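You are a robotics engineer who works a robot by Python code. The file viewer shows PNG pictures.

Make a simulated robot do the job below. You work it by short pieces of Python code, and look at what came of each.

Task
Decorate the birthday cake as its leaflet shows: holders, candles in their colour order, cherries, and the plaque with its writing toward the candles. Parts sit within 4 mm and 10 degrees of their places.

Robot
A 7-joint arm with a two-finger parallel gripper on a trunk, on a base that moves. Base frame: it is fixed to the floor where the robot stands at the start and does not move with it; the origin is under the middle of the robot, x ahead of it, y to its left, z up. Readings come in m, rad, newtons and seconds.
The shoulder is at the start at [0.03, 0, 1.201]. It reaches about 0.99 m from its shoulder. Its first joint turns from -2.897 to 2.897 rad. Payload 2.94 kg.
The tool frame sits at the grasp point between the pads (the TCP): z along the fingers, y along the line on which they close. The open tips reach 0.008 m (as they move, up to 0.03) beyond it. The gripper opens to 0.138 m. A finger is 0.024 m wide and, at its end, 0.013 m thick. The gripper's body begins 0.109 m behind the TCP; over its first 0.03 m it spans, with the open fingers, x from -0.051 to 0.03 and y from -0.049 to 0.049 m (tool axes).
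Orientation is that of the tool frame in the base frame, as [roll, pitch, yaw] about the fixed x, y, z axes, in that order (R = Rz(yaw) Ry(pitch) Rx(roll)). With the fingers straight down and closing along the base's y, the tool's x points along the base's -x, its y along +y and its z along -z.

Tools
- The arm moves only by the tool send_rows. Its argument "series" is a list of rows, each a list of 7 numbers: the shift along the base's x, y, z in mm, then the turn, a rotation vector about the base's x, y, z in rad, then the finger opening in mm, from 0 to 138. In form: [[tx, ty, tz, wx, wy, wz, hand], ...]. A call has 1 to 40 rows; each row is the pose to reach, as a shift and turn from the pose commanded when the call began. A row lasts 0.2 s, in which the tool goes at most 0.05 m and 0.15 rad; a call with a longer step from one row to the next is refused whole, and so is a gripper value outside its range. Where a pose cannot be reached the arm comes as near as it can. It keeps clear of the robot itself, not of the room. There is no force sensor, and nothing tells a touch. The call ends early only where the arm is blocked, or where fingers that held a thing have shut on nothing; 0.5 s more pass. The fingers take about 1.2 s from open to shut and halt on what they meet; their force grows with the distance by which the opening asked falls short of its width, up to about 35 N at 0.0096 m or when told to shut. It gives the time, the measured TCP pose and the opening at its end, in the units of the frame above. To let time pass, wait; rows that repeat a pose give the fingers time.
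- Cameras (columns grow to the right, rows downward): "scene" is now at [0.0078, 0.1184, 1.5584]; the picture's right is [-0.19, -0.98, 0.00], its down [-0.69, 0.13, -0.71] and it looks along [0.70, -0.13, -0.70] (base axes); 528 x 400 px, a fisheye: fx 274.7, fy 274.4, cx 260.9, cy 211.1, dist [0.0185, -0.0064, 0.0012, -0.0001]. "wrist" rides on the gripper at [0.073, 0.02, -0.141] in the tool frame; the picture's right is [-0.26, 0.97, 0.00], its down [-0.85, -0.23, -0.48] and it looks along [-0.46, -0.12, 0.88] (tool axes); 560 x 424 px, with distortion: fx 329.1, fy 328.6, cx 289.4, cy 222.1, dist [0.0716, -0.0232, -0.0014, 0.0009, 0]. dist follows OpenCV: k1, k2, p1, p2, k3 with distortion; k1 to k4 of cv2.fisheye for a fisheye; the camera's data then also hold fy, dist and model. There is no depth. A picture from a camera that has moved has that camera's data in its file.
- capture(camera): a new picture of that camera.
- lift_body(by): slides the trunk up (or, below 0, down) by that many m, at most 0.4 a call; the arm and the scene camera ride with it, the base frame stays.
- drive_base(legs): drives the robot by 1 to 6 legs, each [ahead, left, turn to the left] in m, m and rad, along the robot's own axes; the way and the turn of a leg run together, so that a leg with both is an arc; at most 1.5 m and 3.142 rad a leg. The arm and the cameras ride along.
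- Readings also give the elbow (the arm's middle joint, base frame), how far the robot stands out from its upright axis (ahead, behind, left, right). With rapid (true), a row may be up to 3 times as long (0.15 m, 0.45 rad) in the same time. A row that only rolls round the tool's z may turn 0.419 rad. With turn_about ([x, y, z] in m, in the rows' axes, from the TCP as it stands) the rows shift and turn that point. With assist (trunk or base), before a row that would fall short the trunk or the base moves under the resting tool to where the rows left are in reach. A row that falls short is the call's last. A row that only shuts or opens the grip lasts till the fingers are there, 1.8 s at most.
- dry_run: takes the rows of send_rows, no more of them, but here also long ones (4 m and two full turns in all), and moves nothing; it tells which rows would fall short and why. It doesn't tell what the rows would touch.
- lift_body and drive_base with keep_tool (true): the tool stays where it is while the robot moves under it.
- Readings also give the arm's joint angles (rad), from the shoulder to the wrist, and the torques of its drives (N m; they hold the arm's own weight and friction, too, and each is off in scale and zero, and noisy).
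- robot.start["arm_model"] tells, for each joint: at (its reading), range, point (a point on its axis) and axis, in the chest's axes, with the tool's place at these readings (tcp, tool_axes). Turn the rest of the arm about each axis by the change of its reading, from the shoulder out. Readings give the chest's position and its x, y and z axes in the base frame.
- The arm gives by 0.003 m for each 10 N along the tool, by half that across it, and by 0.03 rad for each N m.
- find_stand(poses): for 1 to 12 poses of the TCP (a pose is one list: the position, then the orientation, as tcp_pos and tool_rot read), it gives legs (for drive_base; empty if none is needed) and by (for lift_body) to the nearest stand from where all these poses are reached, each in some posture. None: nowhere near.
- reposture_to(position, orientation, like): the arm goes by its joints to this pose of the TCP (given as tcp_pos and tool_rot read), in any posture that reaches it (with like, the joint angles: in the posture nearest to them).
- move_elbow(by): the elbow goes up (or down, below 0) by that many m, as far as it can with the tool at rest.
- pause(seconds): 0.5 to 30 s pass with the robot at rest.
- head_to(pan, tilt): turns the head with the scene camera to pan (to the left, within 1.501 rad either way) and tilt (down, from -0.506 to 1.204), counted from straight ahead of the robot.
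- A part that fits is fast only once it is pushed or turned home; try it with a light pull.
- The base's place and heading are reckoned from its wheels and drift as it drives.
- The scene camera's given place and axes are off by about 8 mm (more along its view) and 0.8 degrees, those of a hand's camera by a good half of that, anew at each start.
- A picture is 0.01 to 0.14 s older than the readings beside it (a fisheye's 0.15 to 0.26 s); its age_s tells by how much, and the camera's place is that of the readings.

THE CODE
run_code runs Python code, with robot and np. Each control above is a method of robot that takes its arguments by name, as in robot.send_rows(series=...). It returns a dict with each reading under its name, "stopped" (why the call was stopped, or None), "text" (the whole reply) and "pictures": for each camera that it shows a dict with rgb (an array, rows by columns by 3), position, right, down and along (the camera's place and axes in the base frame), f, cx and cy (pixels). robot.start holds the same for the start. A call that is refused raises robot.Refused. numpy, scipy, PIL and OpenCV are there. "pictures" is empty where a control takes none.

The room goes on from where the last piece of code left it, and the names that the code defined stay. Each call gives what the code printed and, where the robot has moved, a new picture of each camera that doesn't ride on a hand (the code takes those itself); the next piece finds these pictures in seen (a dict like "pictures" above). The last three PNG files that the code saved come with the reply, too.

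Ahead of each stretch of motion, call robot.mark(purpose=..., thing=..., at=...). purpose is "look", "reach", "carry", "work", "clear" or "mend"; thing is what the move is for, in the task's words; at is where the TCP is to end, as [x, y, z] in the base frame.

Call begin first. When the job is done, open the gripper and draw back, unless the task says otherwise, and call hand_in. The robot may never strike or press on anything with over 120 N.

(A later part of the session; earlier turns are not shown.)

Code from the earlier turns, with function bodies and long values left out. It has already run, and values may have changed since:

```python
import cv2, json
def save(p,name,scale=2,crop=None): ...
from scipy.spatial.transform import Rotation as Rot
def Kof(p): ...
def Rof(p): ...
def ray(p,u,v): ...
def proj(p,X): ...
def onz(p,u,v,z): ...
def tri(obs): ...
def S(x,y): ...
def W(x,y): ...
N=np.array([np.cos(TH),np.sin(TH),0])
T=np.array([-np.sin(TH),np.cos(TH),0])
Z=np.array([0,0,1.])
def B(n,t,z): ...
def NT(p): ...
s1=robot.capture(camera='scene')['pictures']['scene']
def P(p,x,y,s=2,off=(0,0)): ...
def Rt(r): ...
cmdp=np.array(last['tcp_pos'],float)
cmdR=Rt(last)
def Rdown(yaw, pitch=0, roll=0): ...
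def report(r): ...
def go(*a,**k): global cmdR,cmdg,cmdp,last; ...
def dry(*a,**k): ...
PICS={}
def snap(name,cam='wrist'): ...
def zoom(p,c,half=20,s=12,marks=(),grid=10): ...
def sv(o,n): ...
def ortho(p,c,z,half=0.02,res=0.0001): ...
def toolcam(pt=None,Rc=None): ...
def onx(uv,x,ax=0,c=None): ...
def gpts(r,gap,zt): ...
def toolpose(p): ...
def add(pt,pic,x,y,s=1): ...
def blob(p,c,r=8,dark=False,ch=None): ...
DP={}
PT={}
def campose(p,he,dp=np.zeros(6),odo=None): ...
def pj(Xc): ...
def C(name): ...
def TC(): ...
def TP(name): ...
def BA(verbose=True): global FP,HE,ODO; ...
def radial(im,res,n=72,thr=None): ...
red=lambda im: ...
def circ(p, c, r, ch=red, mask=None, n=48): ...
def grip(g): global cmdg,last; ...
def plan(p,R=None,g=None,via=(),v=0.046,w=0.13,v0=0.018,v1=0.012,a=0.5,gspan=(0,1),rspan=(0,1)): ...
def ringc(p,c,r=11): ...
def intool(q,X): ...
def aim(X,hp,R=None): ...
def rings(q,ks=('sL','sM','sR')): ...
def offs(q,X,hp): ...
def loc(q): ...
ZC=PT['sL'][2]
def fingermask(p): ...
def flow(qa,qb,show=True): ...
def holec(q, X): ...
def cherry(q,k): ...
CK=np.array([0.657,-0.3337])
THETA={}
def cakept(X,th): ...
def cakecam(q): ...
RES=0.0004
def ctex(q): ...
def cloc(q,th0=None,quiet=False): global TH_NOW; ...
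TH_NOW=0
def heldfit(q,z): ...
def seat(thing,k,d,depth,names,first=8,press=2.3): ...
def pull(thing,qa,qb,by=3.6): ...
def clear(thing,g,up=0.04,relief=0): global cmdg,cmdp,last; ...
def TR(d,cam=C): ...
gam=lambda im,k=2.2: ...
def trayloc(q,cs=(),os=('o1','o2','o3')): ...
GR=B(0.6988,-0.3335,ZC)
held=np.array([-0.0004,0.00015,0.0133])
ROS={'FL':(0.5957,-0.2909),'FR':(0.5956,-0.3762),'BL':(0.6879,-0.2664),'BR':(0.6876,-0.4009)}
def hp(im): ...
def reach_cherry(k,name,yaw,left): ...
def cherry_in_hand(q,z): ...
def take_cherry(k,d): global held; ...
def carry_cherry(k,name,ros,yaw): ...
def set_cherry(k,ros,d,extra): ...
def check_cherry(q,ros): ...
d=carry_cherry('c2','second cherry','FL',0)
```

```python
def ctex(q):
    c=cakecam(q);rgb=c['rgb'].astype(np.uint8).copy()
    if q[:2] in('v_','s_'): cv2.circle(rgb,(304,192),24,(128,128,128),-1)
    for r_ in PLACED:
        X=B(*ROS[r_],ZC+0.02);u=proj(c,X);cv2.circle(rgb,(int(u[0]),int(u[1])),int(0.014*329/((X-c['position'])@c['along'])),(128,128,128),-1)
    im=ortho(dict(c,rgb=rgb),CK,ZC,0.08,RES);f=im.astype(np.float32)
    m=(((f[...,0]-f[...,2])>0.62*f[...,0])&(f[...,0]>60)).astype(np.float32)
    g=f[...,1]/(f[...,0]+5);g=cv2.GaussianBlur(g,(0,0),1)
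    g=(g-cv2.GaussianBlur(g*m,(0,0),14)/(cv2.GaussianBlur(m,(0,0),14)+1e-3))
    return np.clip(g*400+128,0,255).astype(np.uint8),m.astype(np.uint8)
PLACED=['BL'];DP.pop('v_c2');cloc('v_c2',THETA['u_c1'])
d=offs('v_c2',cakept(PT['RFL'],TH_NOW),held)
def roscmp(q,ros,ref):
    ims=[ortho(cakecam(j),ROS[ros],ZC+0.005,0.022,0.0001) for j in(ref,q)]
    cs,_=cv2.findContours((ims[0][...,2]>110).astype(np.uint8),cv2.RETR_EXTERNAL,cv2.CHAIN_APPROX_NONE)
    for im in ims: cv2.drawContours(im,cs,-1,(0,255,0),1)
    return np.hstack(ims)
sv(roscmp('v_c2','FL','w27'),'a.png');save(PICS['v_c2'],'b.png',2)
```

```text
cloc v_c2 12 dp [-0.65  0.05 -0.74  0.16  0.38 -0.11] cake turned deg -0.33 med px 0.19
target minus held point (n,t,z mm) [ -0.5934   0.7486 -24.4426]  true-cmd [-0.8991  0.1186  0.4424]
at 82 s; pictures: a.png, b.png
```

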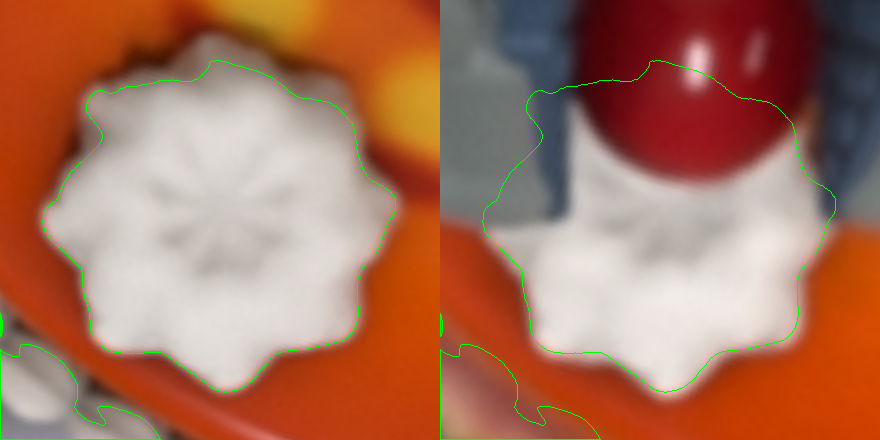

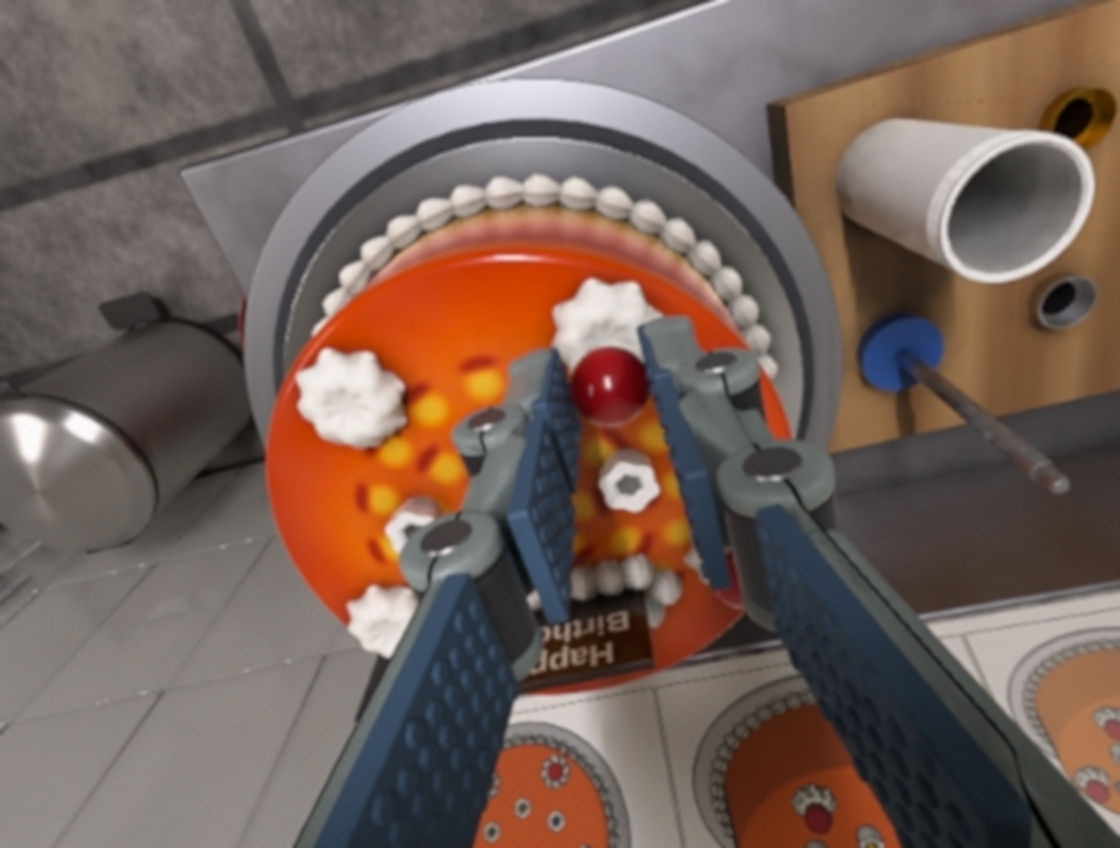

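```python
e=set_cherry('c2','FL',d,-0.8)
if np.hypot(e[0],e[1])<1.6 and e[2]>-2.8:
    clear('second cherry',28,up=0.035,relief=0);PLACED.append('FL')
    snap('u_c2');cloc('u_c2');sv(check_cherry('u_c2','FL'),'b.png')
```

```text
t 83.2 stopped None tcp [ 0.596  -0.2907  1.0127] err mm [0.3399 0.0836 2.4325] rot err [ 0.0338 -0.1146 -0.133 ] gap 0.0213
   q [0.325, 0.534, -0.356, 1.817, 0.244, 0.833, -0.792] tau [0.77, -13.24, -1.24, -6.53, 0.12, 0.13, 0.08] chest [0.1543, -0.0613, 1.2006]
cloc s_c2 14 dp [-0.26  1.12 -0.08  0.01  0.16  0.12] cake turned deg -0.45 med px 0.19
target minus held point (n,t,z mm) [ 0.4708 -1.3762 -2.7303]  true-cmd [-1.351   1.6805  2.3696]
t 84.5 stopped None tcp [ 0.5945 -0.2908  1.0452] err mm [-1.1855 -0.0308 -0.0675] rot err [ 0.0338 -0.1146 -0.133 ] gap 0.028
   q [0.314, 0.476, -0.372, 1.794, 0.215, 0.908, -0.773] tau [0.68, -16.07, -1.76, -8.9, -0.05, 0.36, 0.06] chest [0.1541, -0.0617, 1.1995]
cloc u_c2 25 dp [-0.28  0.78  1.01  0.07 -0.16  0.09] cake turned deg -0.44 med px 0.30
FL cherry offset mm [-0.0405  0.1071] r 16.013724022713266 16.307426266996984
at 85 s; pictures: scene, a.png, b.png
```

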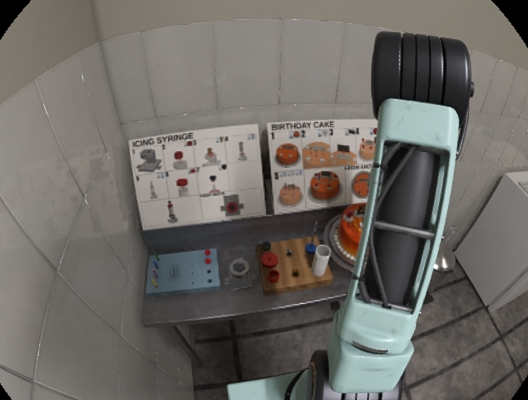

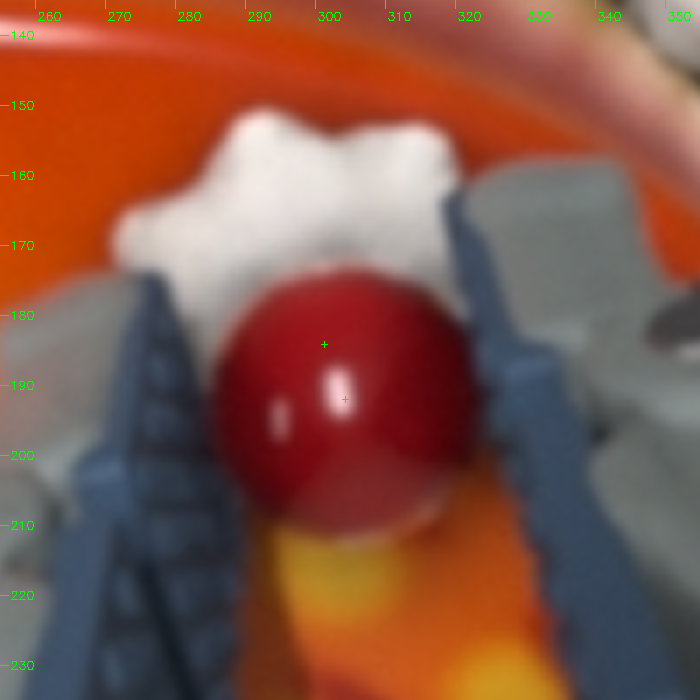

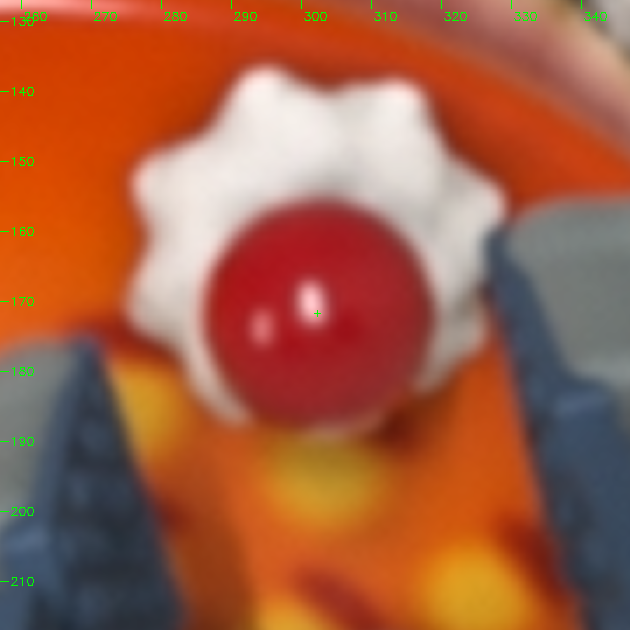

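```python
d=reach_cherry('c3','third cherry',0,['c3','c4'])
if np.hypot(d[0],d[1])<3.5: take_cherry('c3',d-np.array([0,0,0.5]))
```

```text
t 88.0 stopped None tcp [0.7036 0.1831 0.8865] err mm [-0.783   0.5772 -1.5   ] rot err [ 0.034 -0.    -0.133] gap 0.0321
   q [-0.508, 0.88, -0.195, 1.583, 0.234, 0.7, 0.211] tau [0.95, -21.2, -1.59, -7.25, 0.04, 0.15, 0.02] chest [0.154, -0.0616, 1.1996]
loc r_c3 [ 0.25 -0.22  0.15 -0.17 -0.22 -0.02] res [-0.   0.2 -0.   0.2]
target minus held point (n,t,z mm) [  1.3645   0.0118 -26.4531]  true-cmd [-1.392   0.5691 -1.856 ]
t 88.8 stopped None tcp [0.705  0.184  0.8587] err mm [-0.714   1.381  -2.3469] rot err [ 0.0338 -0.1146 -0.133 ] gap 0.0321
   q [-0.499, 0.937, -0.183, 1.564, 0.241, 0.66, 0.208] tau [0.49, -21.53, -1.56, -6.92, 0.01, 0.19, 0.04] chest [0.1541, -0.0616, 1.1996]
loc g_c3 [ 0.21 -0.61  0.19 -0.36 -0.15 -0.09] res [-0.3  0.4]
cherry px [302.4671 190.1513] dia at that z 18.87
[ 0.4343 -0.6735 24.7854] [ 0.5835 -0.4328 24.7854]
t 89.3 stopped None tcp [0.7048 0.1838 0.859 ] err mm [-0.8797  1.2309 -2.0469] rot err [ 0.0338 -0.1146 -0.133 ] gap 0.0212
   q [-0.499, 0.937, -0.183, 1.564, 0.241, 0.66, 0.208] tau [0.38, -21.31, -1.57, -7.32, 0.04, 0.25, 0.05] chest [0.154, -0.0616, 1.1996]
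cherry px [303.2468 189.6075] dia at that z 18.70
[ 0.7672  0.0216 24.7854]
at 89 s; pictures: scene, a.png
```

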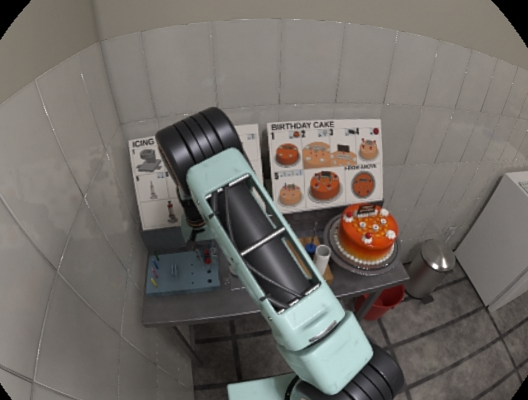

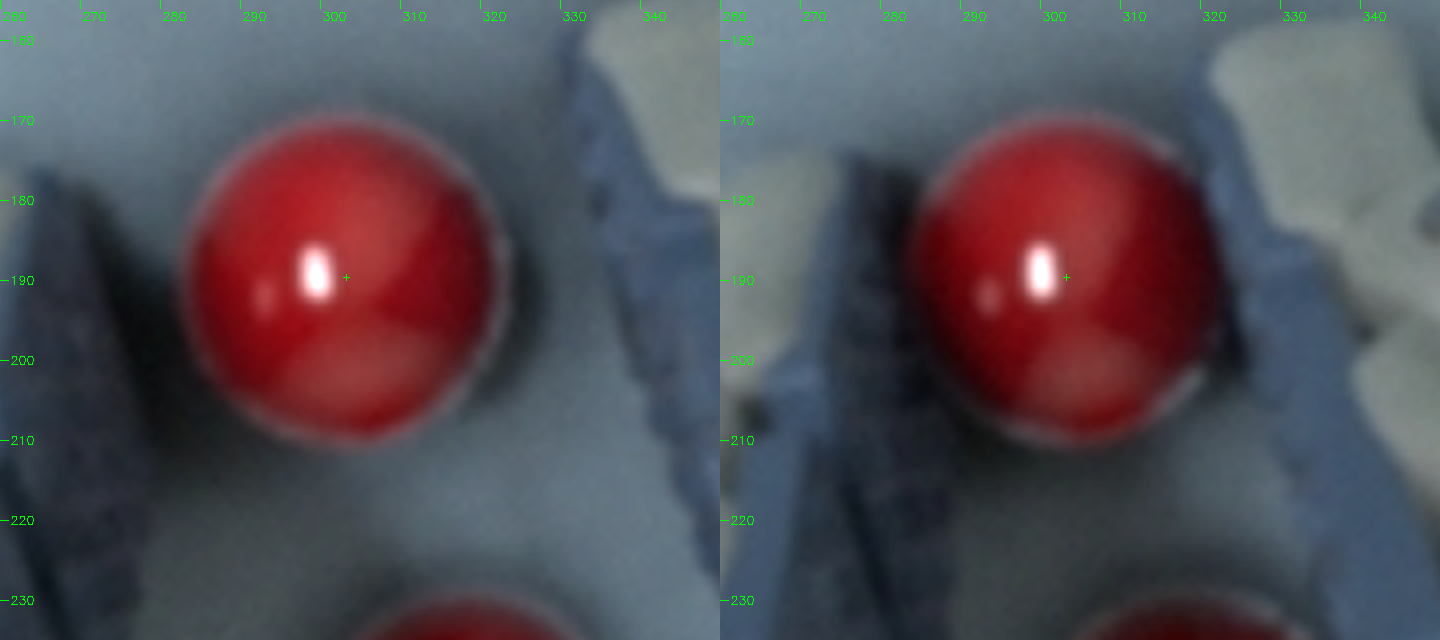

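```python
d=carry_cherry('c3','third cherry','FR',0)
sv(roscmp('v_c3','FR','w8'),'b.png')
```

```text
t 93.4 stopped None tcp [ 0.5969 -0.3768  1.0309] err mm [-0.6348 -0.1122 -1.7666] rot err [-0.0913  0.0001 -0.133 ] gap 0.0212
   q [0.476, 0.63, -0.365, 1.583, 0.257, 0.974, -0.915] tau [0.13, -19.12, -2.12, -8.52, -0.13, 0.19, 0.08] chest [0.154, -0.0615, 1.1992]
cloc v_c3 29 dp [-0.41  0.17  0.55  0.09 -0.02  0.06] cake turned deg -0.54 med px 0.19
target minus held point (n,t,z mm) [  0.1893   0.8557 -23.2371]  true-cmd [-1.7734  0.1718 -0.7624]
at 93 s; pictures: scene, a.png, b.png
```

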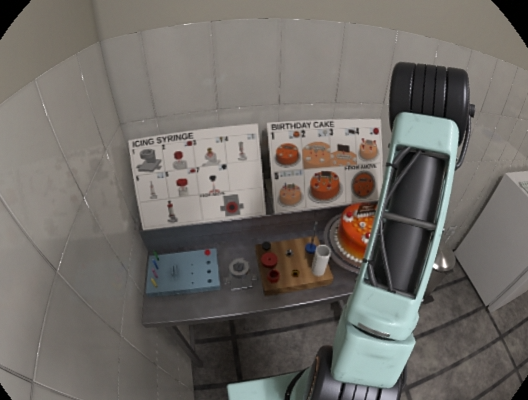

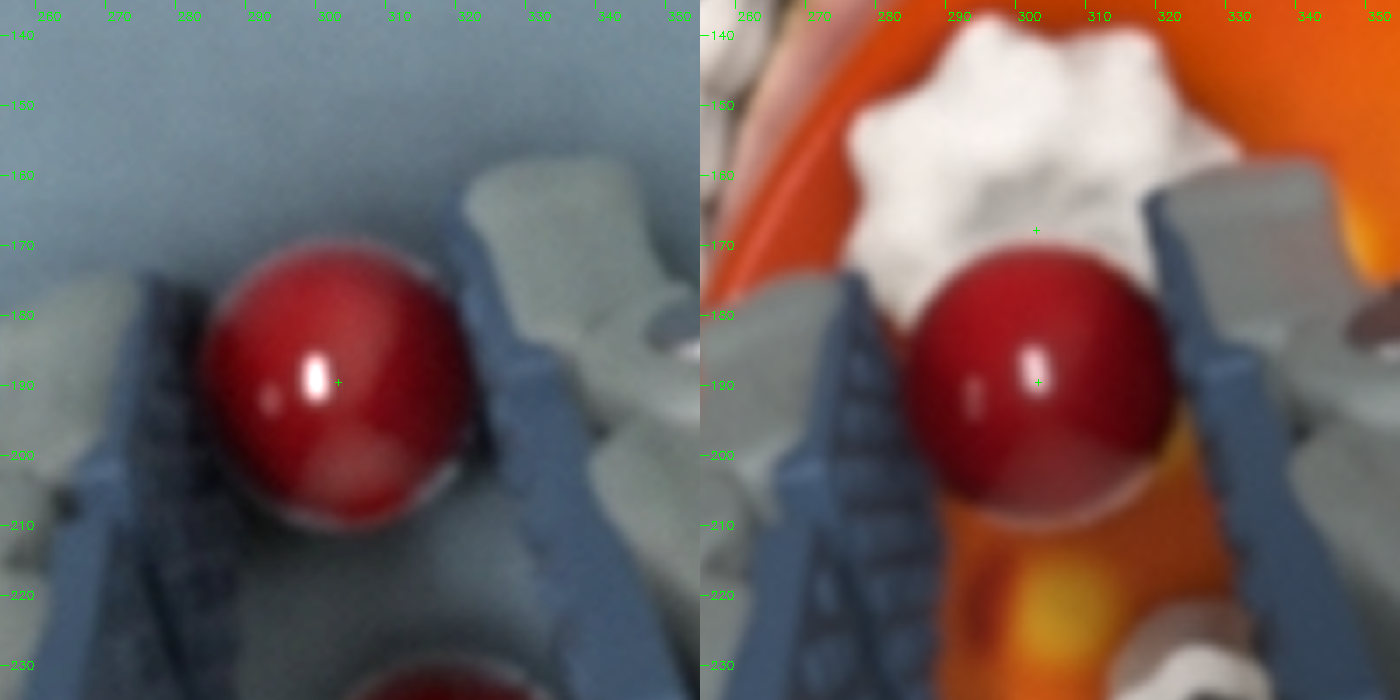

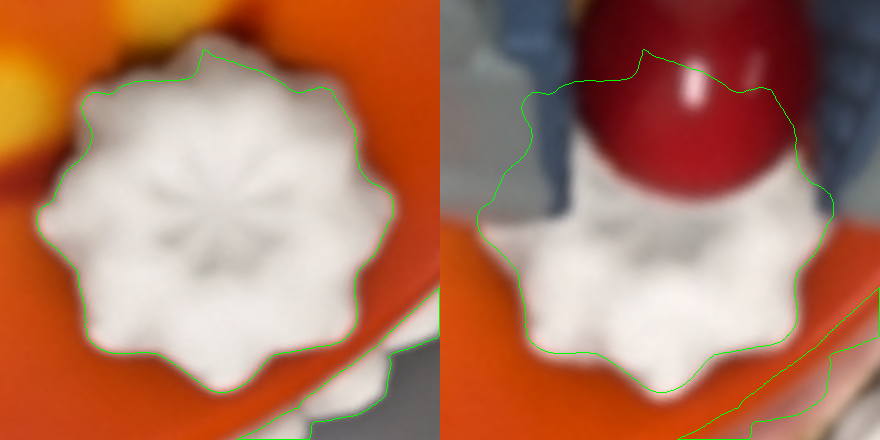

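```python
d[1]*=0.7
e=set_cherry('c3','FR',d,-1.2)
if np.hypot(e[0],e[1])<1.8 and e[2]>-3:
    clear('third cherry',28,up=0.035,relief=0);PLACED.append('FR')
    snap('u_c3');cloc('u_c3');sv(check_cherry('u_c3','FR'),'b.png')
```

```text
t 94.5 stopped None tcp [ 0.5963 -0.3756  1.0111] err mm [-1.4626  0.4602  0.4706] rot err [-0.0913  0.0001 -0.133 ] gap 0.0212
   q [0.483, 0.658, -0.353, 1.602, 0.267, 0.927, -0.922] tau [0.29, -18.25, -1.96, -7.43, -0.09, 0.24, 0.05] chest [0.154, -0.0615, 1.1992]
cloc s_c3 24 dp [-0.1   0.05 -0.29 -0.07  0.04  0.02] cake turned deg -0.45 med px 0.21
target minus held point (n,t,z mm) [ 0.6548 -0.4962 -2.3442]  true-cmd [-2.3658  0.8553  0.3817]
t 95.9 stopped None tcp [ 0.5959 -0.377   1.0458] err mm [-1.7872 -0.9802  0.1706] rot err [-0.1486 -0.0572 -0.0758] gap 0.0279
   q [0.476, 0.609, -0.365, 1.571, 0.244, 1.002, -0.906] tau [0.78, -18.46, -2.01, -9.28, -0.02, 0.36, 0.04] chest [0.1541, -0.0617, 1.1991]
cloc u_c3 29 dp [ 0.08  0.22  0.31  0.11 -0.13  0.06] cake turned deg -0.61 med px 0.15
FR cherry offset mm [0.0288 0.2162] r 16.099760773600472 16.486155260292303
at 96 s; pictures: scene, a.png, b.png
```

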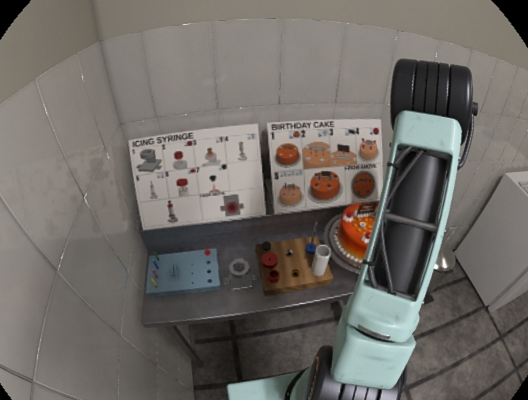

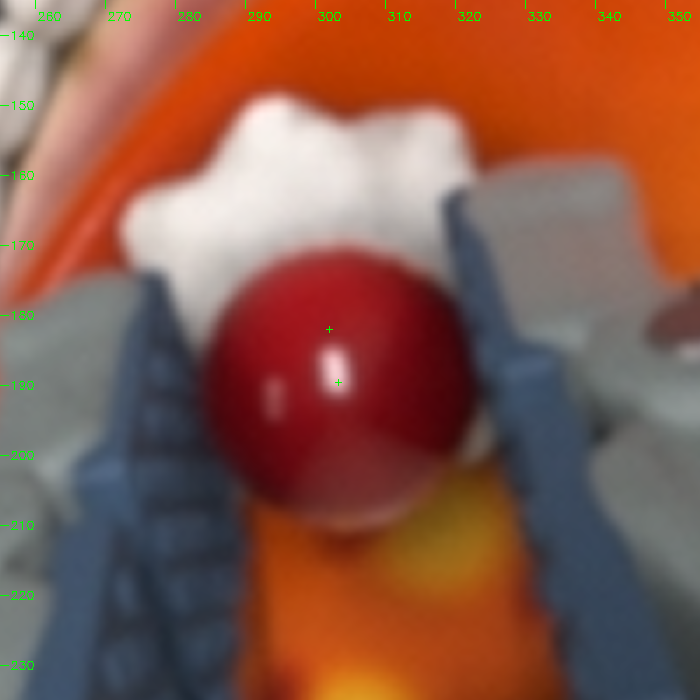

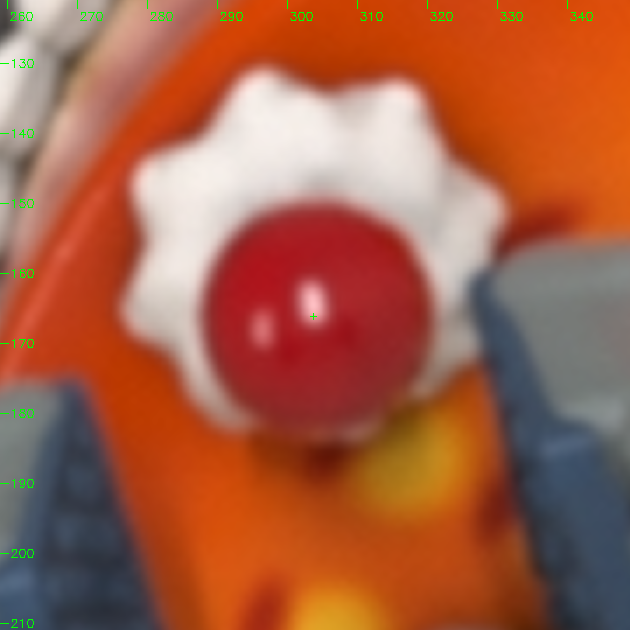

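```python
d=reach_cherry('c4','fourth cherry',0,['c4'])
if np.hypot(d[0],d[1])<3.5: take_cherry('c4',d-np.array([0,0,0.5]))
```

```text
t 99.6 stopped None tcp [0.74   0.1823 0.8876] err mm [-0.217  -0.1032 -0.4   ] rot err [-0.0913 -0.0572 -0.0757] gap 0.032
   q [-0.482, 0.951, -0.206, 1.424, 0.232, 0.789, 0.204] tau [0.9, -22.4, -1.56, -7.68, 0.1, 0.2, 0.01] chest [0.1542, -0.0615, 1.1994]
loc r_c4 [ 0.18  0.52 -0.02  0.37 -0.12  0.12] res [ 0.4 -0.1]
target minus held point (n,t,z mm) [  0.8739  -0.0461 -28.3756]  true-cmd [-0.8932  0.7019  0.042 ]
t 100.3 stopped None tcp [0.7403 0.1819 0.8576] err mm [-0.8601 -0.5117 -1.5244] rot err [-0.0913 -0.0572 -0.0757] gap 0.032
   q [-0.471, 1.009, -0.194, 1.407, 0.239, 0.747, 0.199] tau [0.66, -23.02, -1.81, -7.53, 0.0, 0.29, 0.04] chest [0.1542, -0.0616, 1.1994]
loc g_c4 [ 0.34  0.2   0.1   0.1  -0.2   0.07] res [0.3 0.2]
cherry px [304.1182 191.1363] dia at that z 18.85
[ 0.2852  0.4605 23.4593] [ 0.3944  0.3373 23.4593]
t 101.1 stopped None tcp [0.7401 0.1821 0.858 ] err mm [-1.0371 -0.2497 -1.1244] rot err [ 0.0911 -0.1147 -0.1902] gap 0.0208
   q [-0.471, 1.009, -0.194, 1.408, 0.239, 0.747, 0.199] tau [0.93, -22.0, -2.18, -7.54, -0.27, 0.31, 0.04] chest [0.154, -0.0615, 1.1994]
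cherry px [303.2323 191.036 ] dia at that z 18.76
[ 0.5654 -0.0792 23.4593]
at 101 s; pictures: scene, a.png
```

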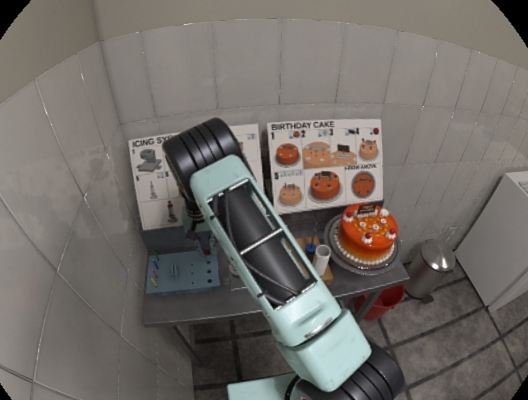

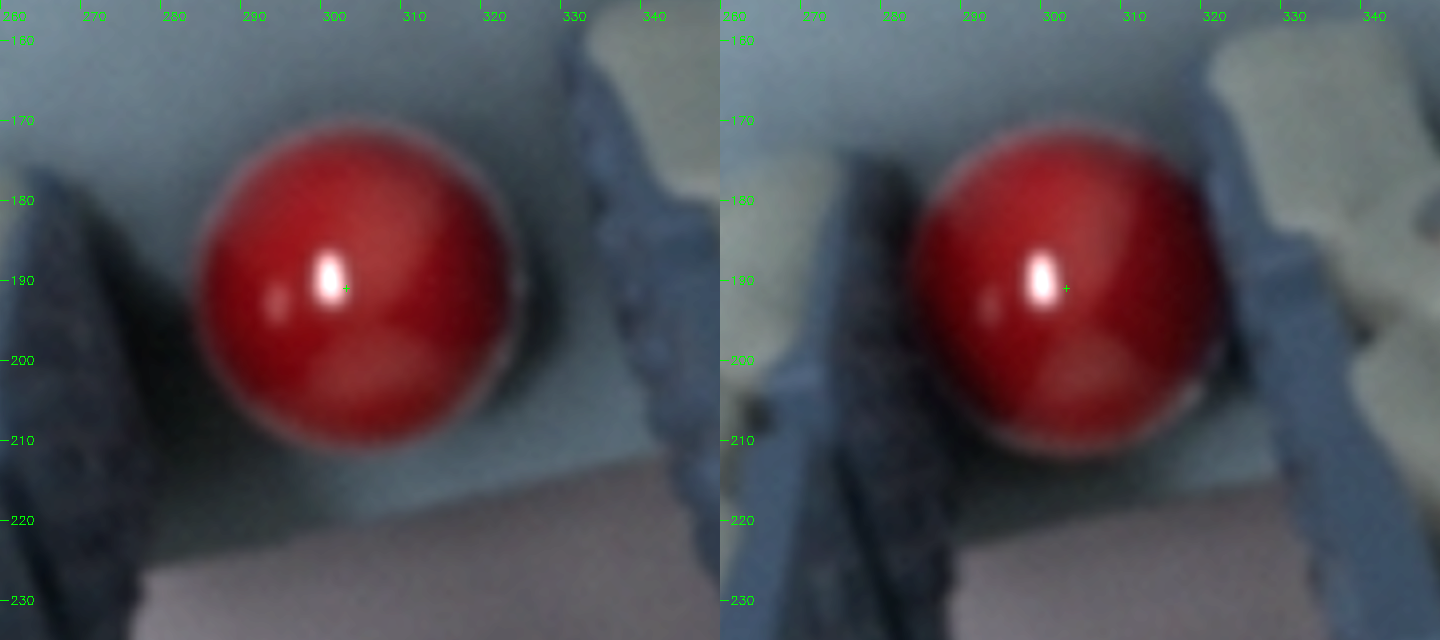

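```python
held[1]=0.0001;held[2]=0.0236
h=NT(cmdp);Rg=Rdown(32);PT['RBR']=B(*ROS['BR'],ZC+0.018)
p=aim(cakept(PT['RBR'],TH_NOW),held,Rg)+B(0.0016,-0.0006,0);fin=p.copy();p[2]+=0.026;x=NT(p)
args=(p,Rg);kw=dict(via=[B(h[0],h[1],0.885),B(0.725,0.09,0.995),B(0.695,-0.22,1.088),B(x[0],x[1]+0.003,x[2]+0.028)],v0=0.012,v1=0.008,rspan=(0.1,0.85))
dry(*args,**kw)
robot.mark(purpose='carry',thing='fourth cherry',at=fin.tolist())
go(*args,**kw)
snap('v_c4');cloc('v_c4');d=offs('v_c4',cakept(PT['RBR'],TH_NOW),held)
sv(roscmp('v_c4','BR','w7'),'a.png');save(PICS['v_c4'],'b.png',2.5)
print('plaque corner in tool',intool('v_c4',cakept(GR-T*0.031-N*0.002+Z*0.04,TH_NOW))*1000,'holder',intool('v_c4',cakept(PT['sR']+Z*.014,TH_NOW))*1000)
```

```text
every row is in reach
t 105.3 stopped None tcp [ 0.687  -0.4023  1.0333] err mm [-2.0278 -0.6668 -0.1812] rot err [ 0.1382 -0.0485  0.2498] gap 0.0208
   q [0.543, 0.852, -0.234, 1.148, 0.192, 1.164, -1.33] tau [0.79, -22.8, -1.54, -9.61, 0.09, 0.31, 0.02] chest [0.154, -0.0616, 1.1995]
cloc v_c4 54 dp [-0.01  0.46 -0.75  0.02 -0.25  0.03] cake turned deg -0.52 med px 0.13
target minus held point (n,t,z mm) [  0.9317   1.1535 -25.356 ]  true-cmd [-2.4215 -0.5615 -0.6436]
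plaque corner in tool [-28.2314  26.2428  27.0485] holder [19.292  48.109  53.1427]
at 105 s; pictures: scene, a.png, b.png
```

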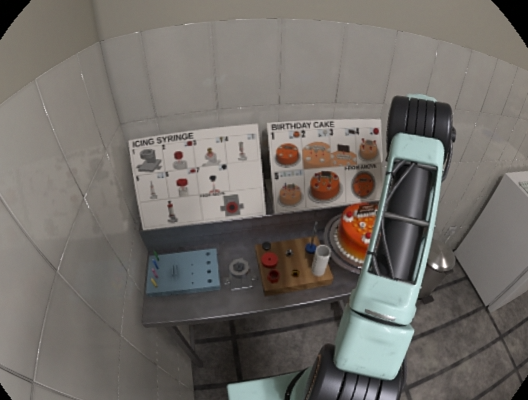

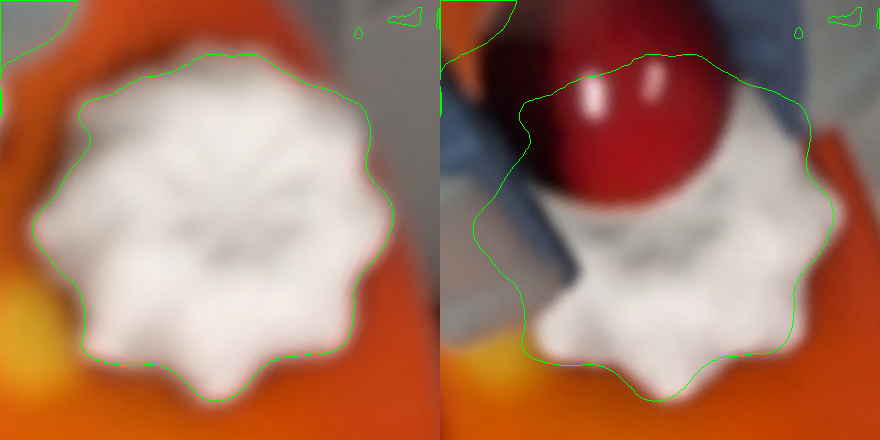

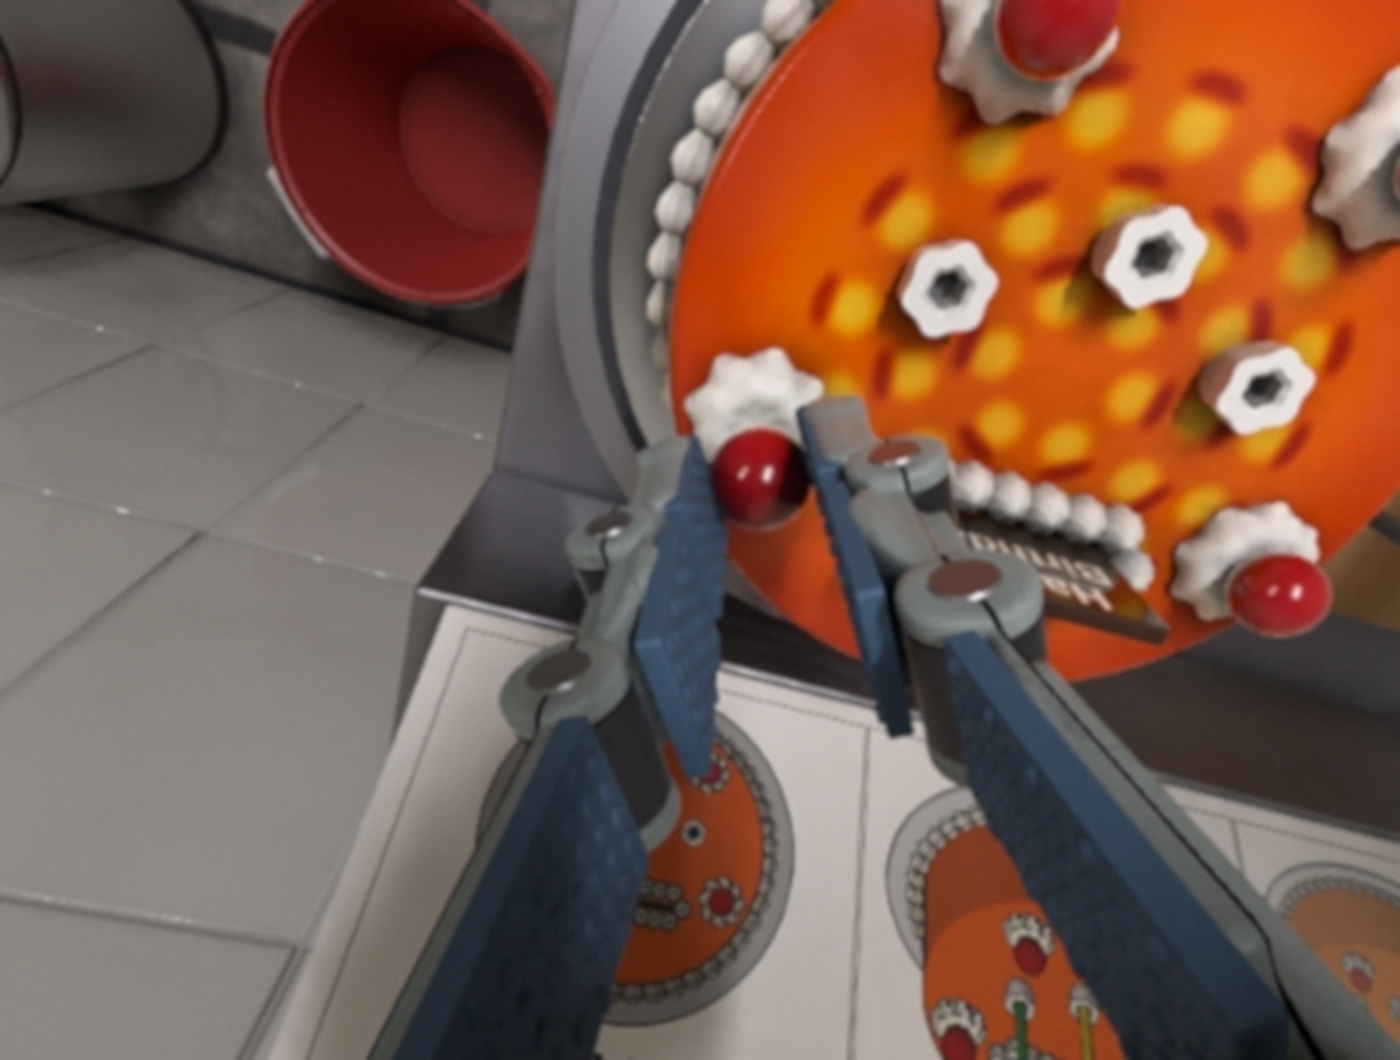

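```python
d[0]+=0.2;d[1]*=0.8
e=set_cherry('c4','BR',d,-1.2)
if np.hypot(e[0],e[1])<1.8 and e[2]>-3:
    clear('fourth cherry',28,up=0.055,relief=0);PLACED.append('BR')
    snap('u_c4');cloc('u_c4');sv(np.hstack([check_cherry('u_c4','BR'),check_cherry('u_c4','BL')]),'b.png')
    save(PICS['u_c4'],'c.png',2.5)
```

```text
t 106.5 stopped None tcp [ 0.6906 -0.4002  1.0104] err mm [0.4242 0.4492 1.0748] rot err [ 0.0321 -0.1151  0.1351] gap 0.0208
   q [0.541, 0.881, -0.225, 1.161, 0.195, 1.121, -1.326] tau [0.37, -21.11, -1.53, -8.28, 0.01, 0.31, 0.06] chest [0.1539, -0.0613, 1.1996]
cloc s_c4 50 dp [-1.38  0.32 -0.17  0.04 -0.19  0.2 ] cake turned deg 0.33 med px 0.12
target minus held point (n,t,z mm) [-1.4469 -0.4342 -2.7132]  true-cmd [-0.2103  0.5917  0.87  ]
t 108.0 stopped None tcp [ 0.6892 -0.4007  1.0639] err mm [-0.9936 -0.0505 -0.4252] rot err [ 0.0321 -0.1151  0.1351] gap 0.0276
   q [0.546, 0.824, -0.229, 1.103, 0.18, 1.23, -1.318] tau [0.84, -21.96, -1.6, -9.9, -0.1, 0.36, 0.01] chest [0.1542, -0.0617, 1.1995]
cloc u_c4 53 dp [ 0.11 -0.69 -0.03 -0.19 -0.27 -0.07] cake turned deg 0.53 med px 0.10
BR cherry offset mm [-0.0545 -0.5288] r 14.875522571970508 15.242179217204944
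BL cherry offset mm [-0.1426 -1.9279] r 11.878382072083697 14.100684992396896
at 108 s; pictures: scene, a.png, b.png, c.png
```

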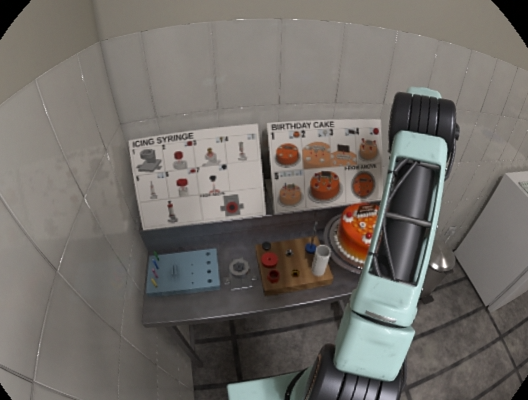

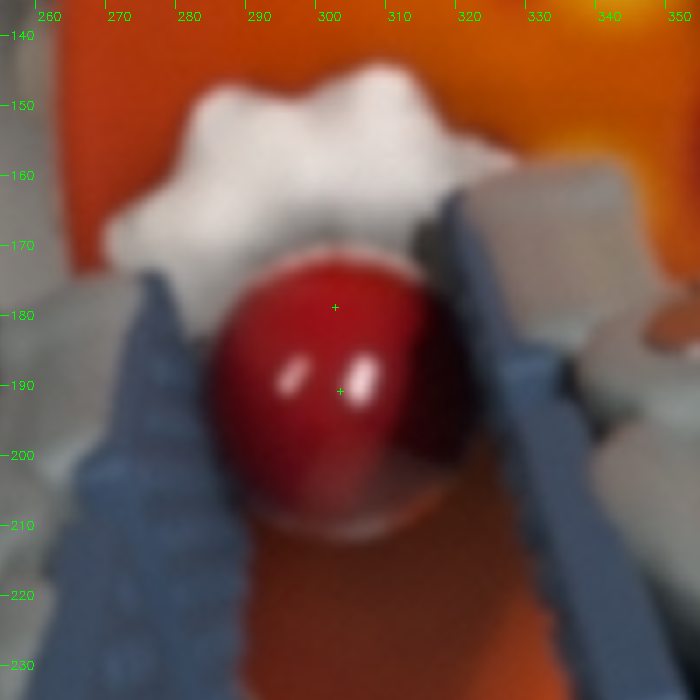

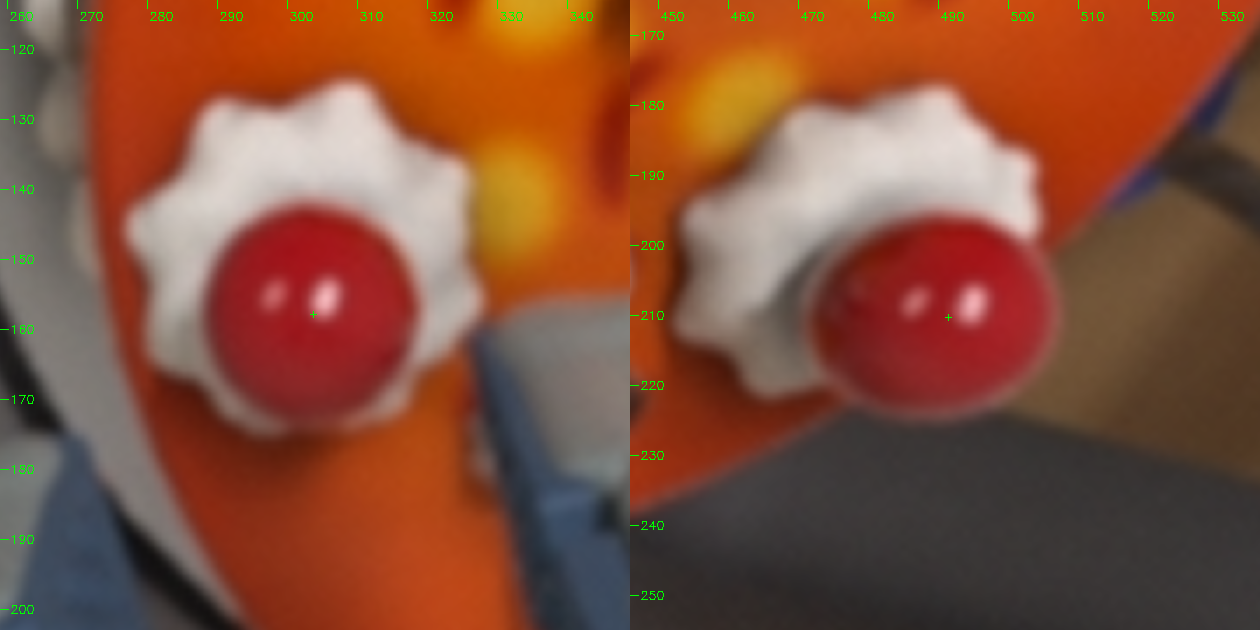

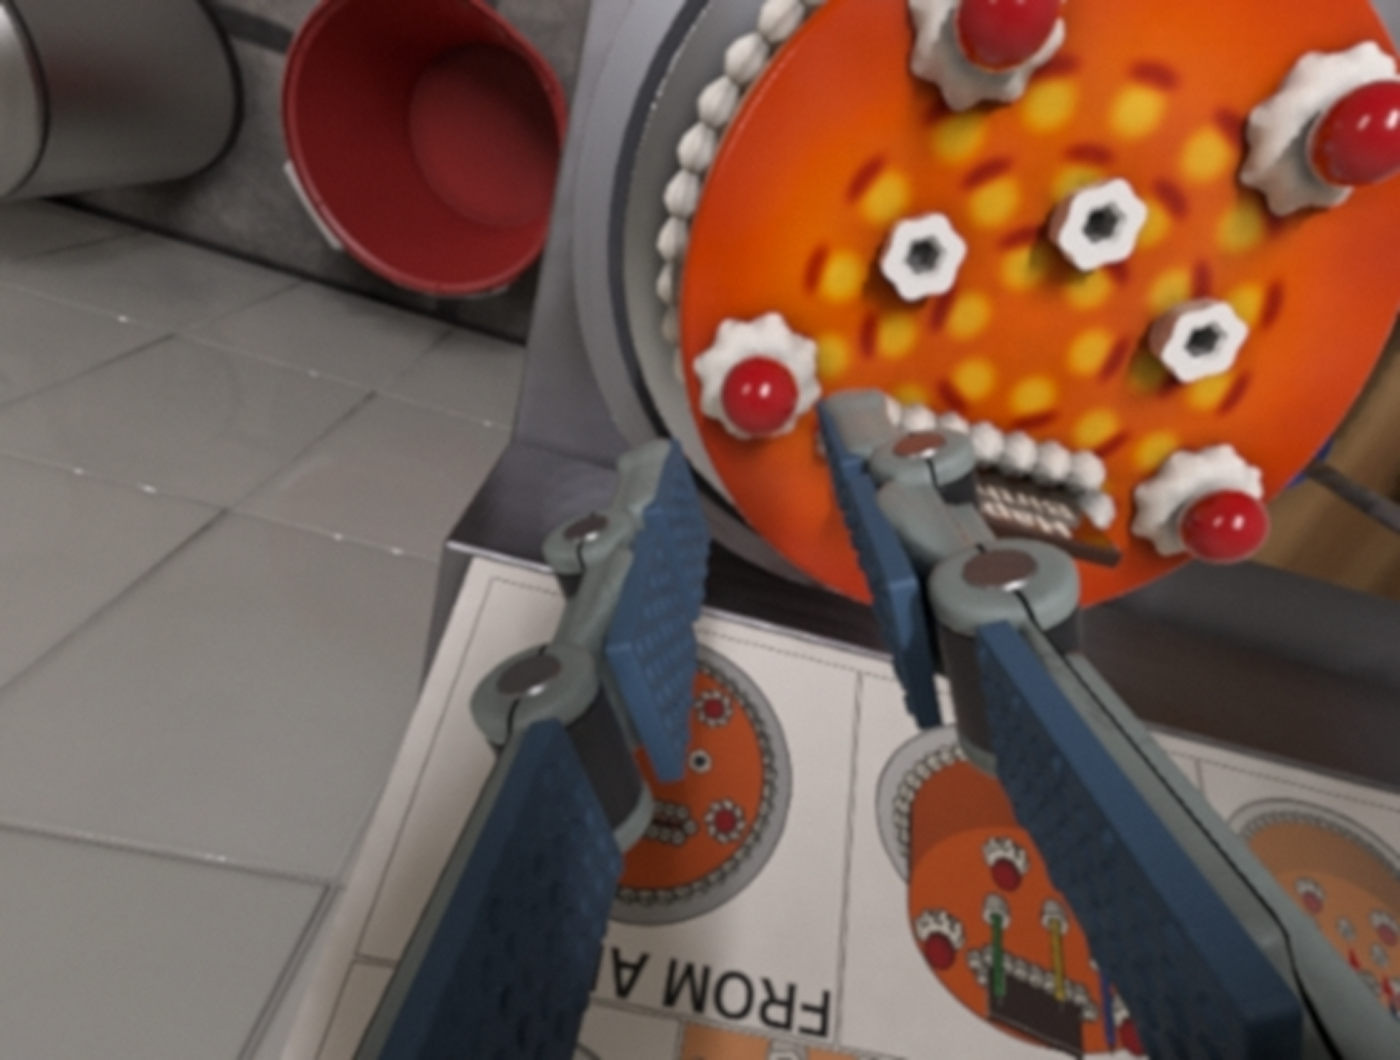

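```python
# vertical grout line on the wall seen in three pictures: intersect in plan
A=[];b=[]
for q,pts in (('w3',[(1228,165),(1395,186)]),('w4',[(1330,537),(1395,585)]),('w30',[(1163,39),(1390,6)])):
    for uv in pts:
        o,dr=ray(*P(C(q),*uv,2.5));o=NT(o);dr=NT(dr);nn=np.array([-dr[1],dr[0]]);nn/=np.linalg.norm(nn);A.append(nn);b.append(nn@o[:2])
print('grout n,t',np.linalg.lstsq(np.array(A),np.array(b),rcond=None)[:2])
for q,uv in (('w30',(1158,100)),('w30',(1165,600)),('w3',(1222,165)),('w4',(1325,535))): print('table edge',NT(onz(*P(C(q),*uv,2.5),0.80)))
print('ledge corner',NT(onz(*P(C('w30'),1392,873,2.5),0.912)),NT(onz(*P(C('w3'),1378,722,2.5),0.912)))
ims=[gam(zoom(C('w24'),(500,262),(60,62),6),1.6),gam(zoom(C('w30'),(410,197),(35,62),6),2),gam(zoom(C('w4'),(500,228),(40,62),6),1.6)]
sv(np.hstack(ims),'a.png')
sv(zoom(s1,(325,95),(50,85),6),'b.png')
for n_ in (0.7405,0.705,0.633):
    print(robot.dry_run(series=[[*((B(n_,0.358,0.885)-cmdp)*1000),*Rot.from_matrix(Rdown(0)@cmdR.T).as_rotvec(),20.]])['text'])
```

```text
grout n,t (array([0.6414, 0.431 ]), array([0.]))
table edge [0.6511 0.4116 0.8   ]
table edge [0.8028 0.4107 0.8   ]
table edge [0.6336 0.4118 0.8   ]
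table edge [0.6364 0.4167 0.8   ]
ledge corner [0.8015 0.4065 0.912 ] [0.8024 0.4081 0.912 ]
every row is in reach
every row is in reach
every row is in reach
at 108 s; pictures: scene, a.png, b.png
```

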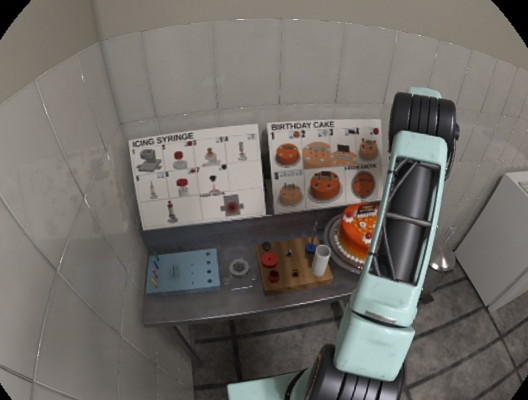

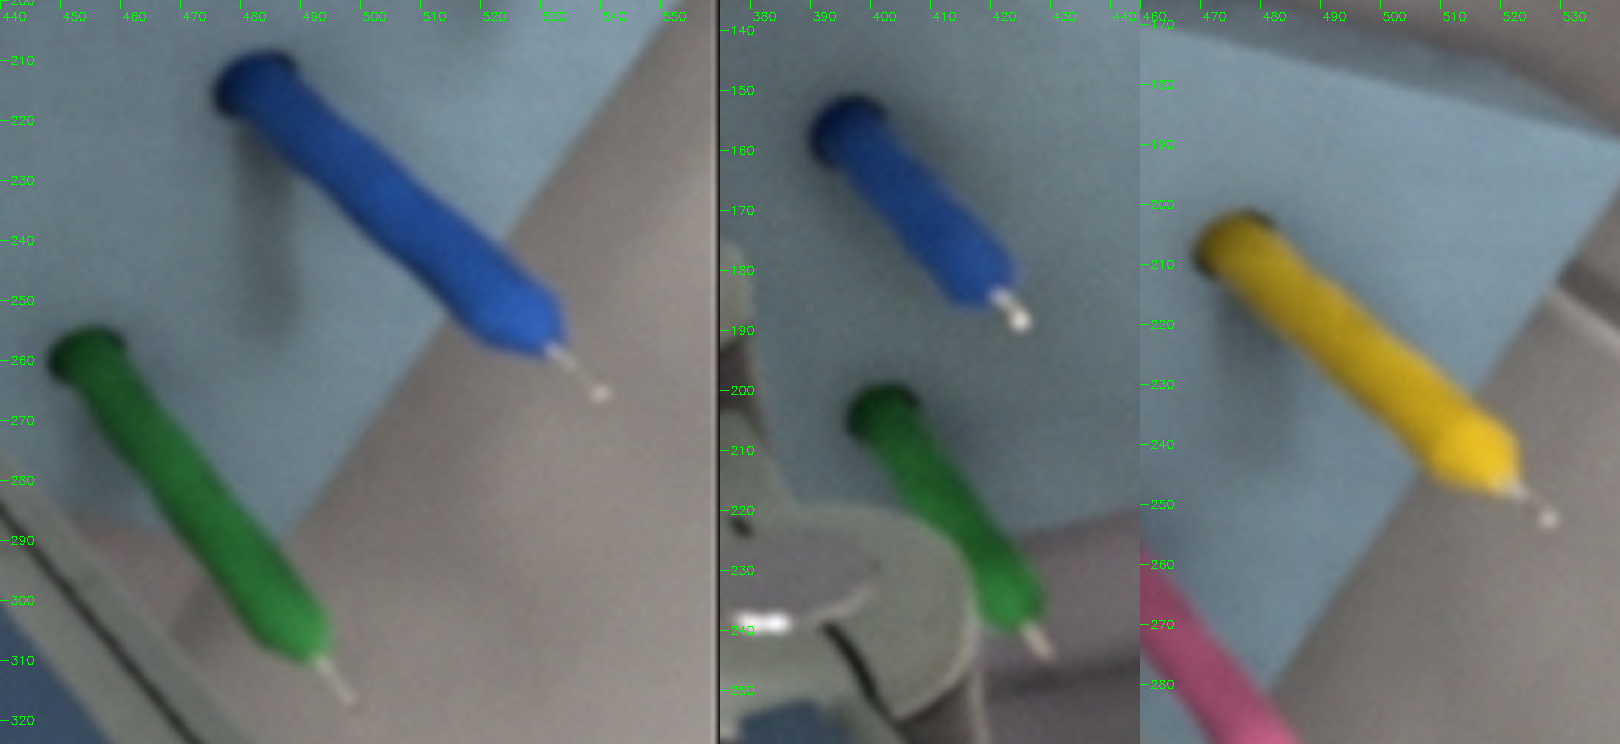

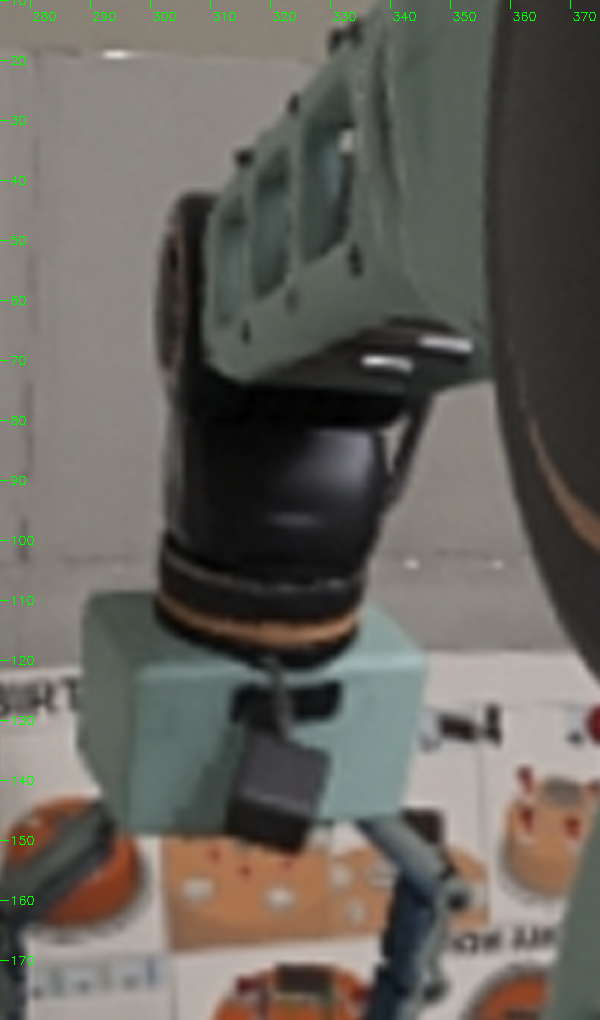

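```python
print('blue base',*TR({'w24':(482.5,214),'w30':(396,156.7)}),'cone',*TR({'w24':(531.5,257.8),'w30':(421,183.8)}),'wick',*TR({'w24':(540,265.4),'w30':(425,188.3)}))
print('green base',*TR({'w24':(454.5,259),'w30':(402,203.7)}),'cone',*TR({'w24':(492.7,309.5),'w30':(426.3,239)}),'wick',*TR({'w24':(498.8,317),'w30':(429.3,243.8)}))
for q,uv in(('w24',(482.5,214)),('w30',(396,156.7)),('w24',(454.5,259)),('w30',(402,203.7)),('w4',(475.3,206.7))):print(NT(onz(C(q),*uv,0.8248)))
CAND={'g':(0.7406,0.3580),'b':(0.7047,0.3582),'y':(0.6328,0.3587)}
def reach_candle(k,name):
    h=CAND[k];x=NT(cmdp)
    robot.mark(purpose='reach',thing=name,at=B(h[0],h[1],0.879).tolist())
    go(B(h[0]+0.0005,h[1]-0.0005,0.922),Rdown(0),20,via=[B(x[0]*0.75+h[0]*0.25,x[1]*0.75+h[1]*0.25,max(1.085,x[2]+0.012)),B(x[0]*0.15+h[0]*0.85,0.22,1.02),B(h[0],h[1]-0.004,0.95)],rspan=(0.03,0.6),gspan=(0.1,0.12),v1=0.008)
    q='r_'+k;snap(q);trayloc(q,[]);save(gam(PICS[q]['rgb'],1.5),'b.png',2.5)
    c=C(q);sv(gam(zoom(c,(300,165),(40,45),9,proj(c,[B(*h,z) for z in(0.8248,0.868,0.8795)]))),'a.png')
reach_candle('g','green candle')
```

```text
blue base [0.7049 0.3582 0.8255] [0.1 0.1] cone [0.7054 0.3585 0.873 ] [0. 0.] wick [0.7053 0.3584 0.8794] [0. 0.]
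green base [0.7409 0.3583 0.8252] [0.1 0.1] cone [0.7414 0.3584 0.8731] [0.2 0.2] wick [0.7409 0.358  0.8792] [0.1 0.1]
[0.7051 0.3587 0.8248]
[0.7052 0.3584 0.8248]
[0.7409 0.3585 0.8248]
[0.7413 0.3584 0.8248]
[0.6333 0.3588 0.8248]
t 112.6 stopped None tcp [0.7409 0.3575 0.9209] err mm [-0.2475 -0.0007 -1.1   ] rot err [ 0.034  -0.0573  0.1535] gap 0.0196
   q [-0.677, 1.121, -0.178, 0.949, 0.182, 1.084, 0.518] tau [0.76, -25.16, -1.41, -9.13, 0.05, 0.16, 0.0] chest [0.1541, -0.0616, 1.1994]
loc r_g [-0.12  0.34 -0.09  0.34 -0.07 -0.53] res [ 0.1 -0.2  0.   0.1 -0.2  0.1]
at 113 s; pictures: scene, b.png, a.png
```

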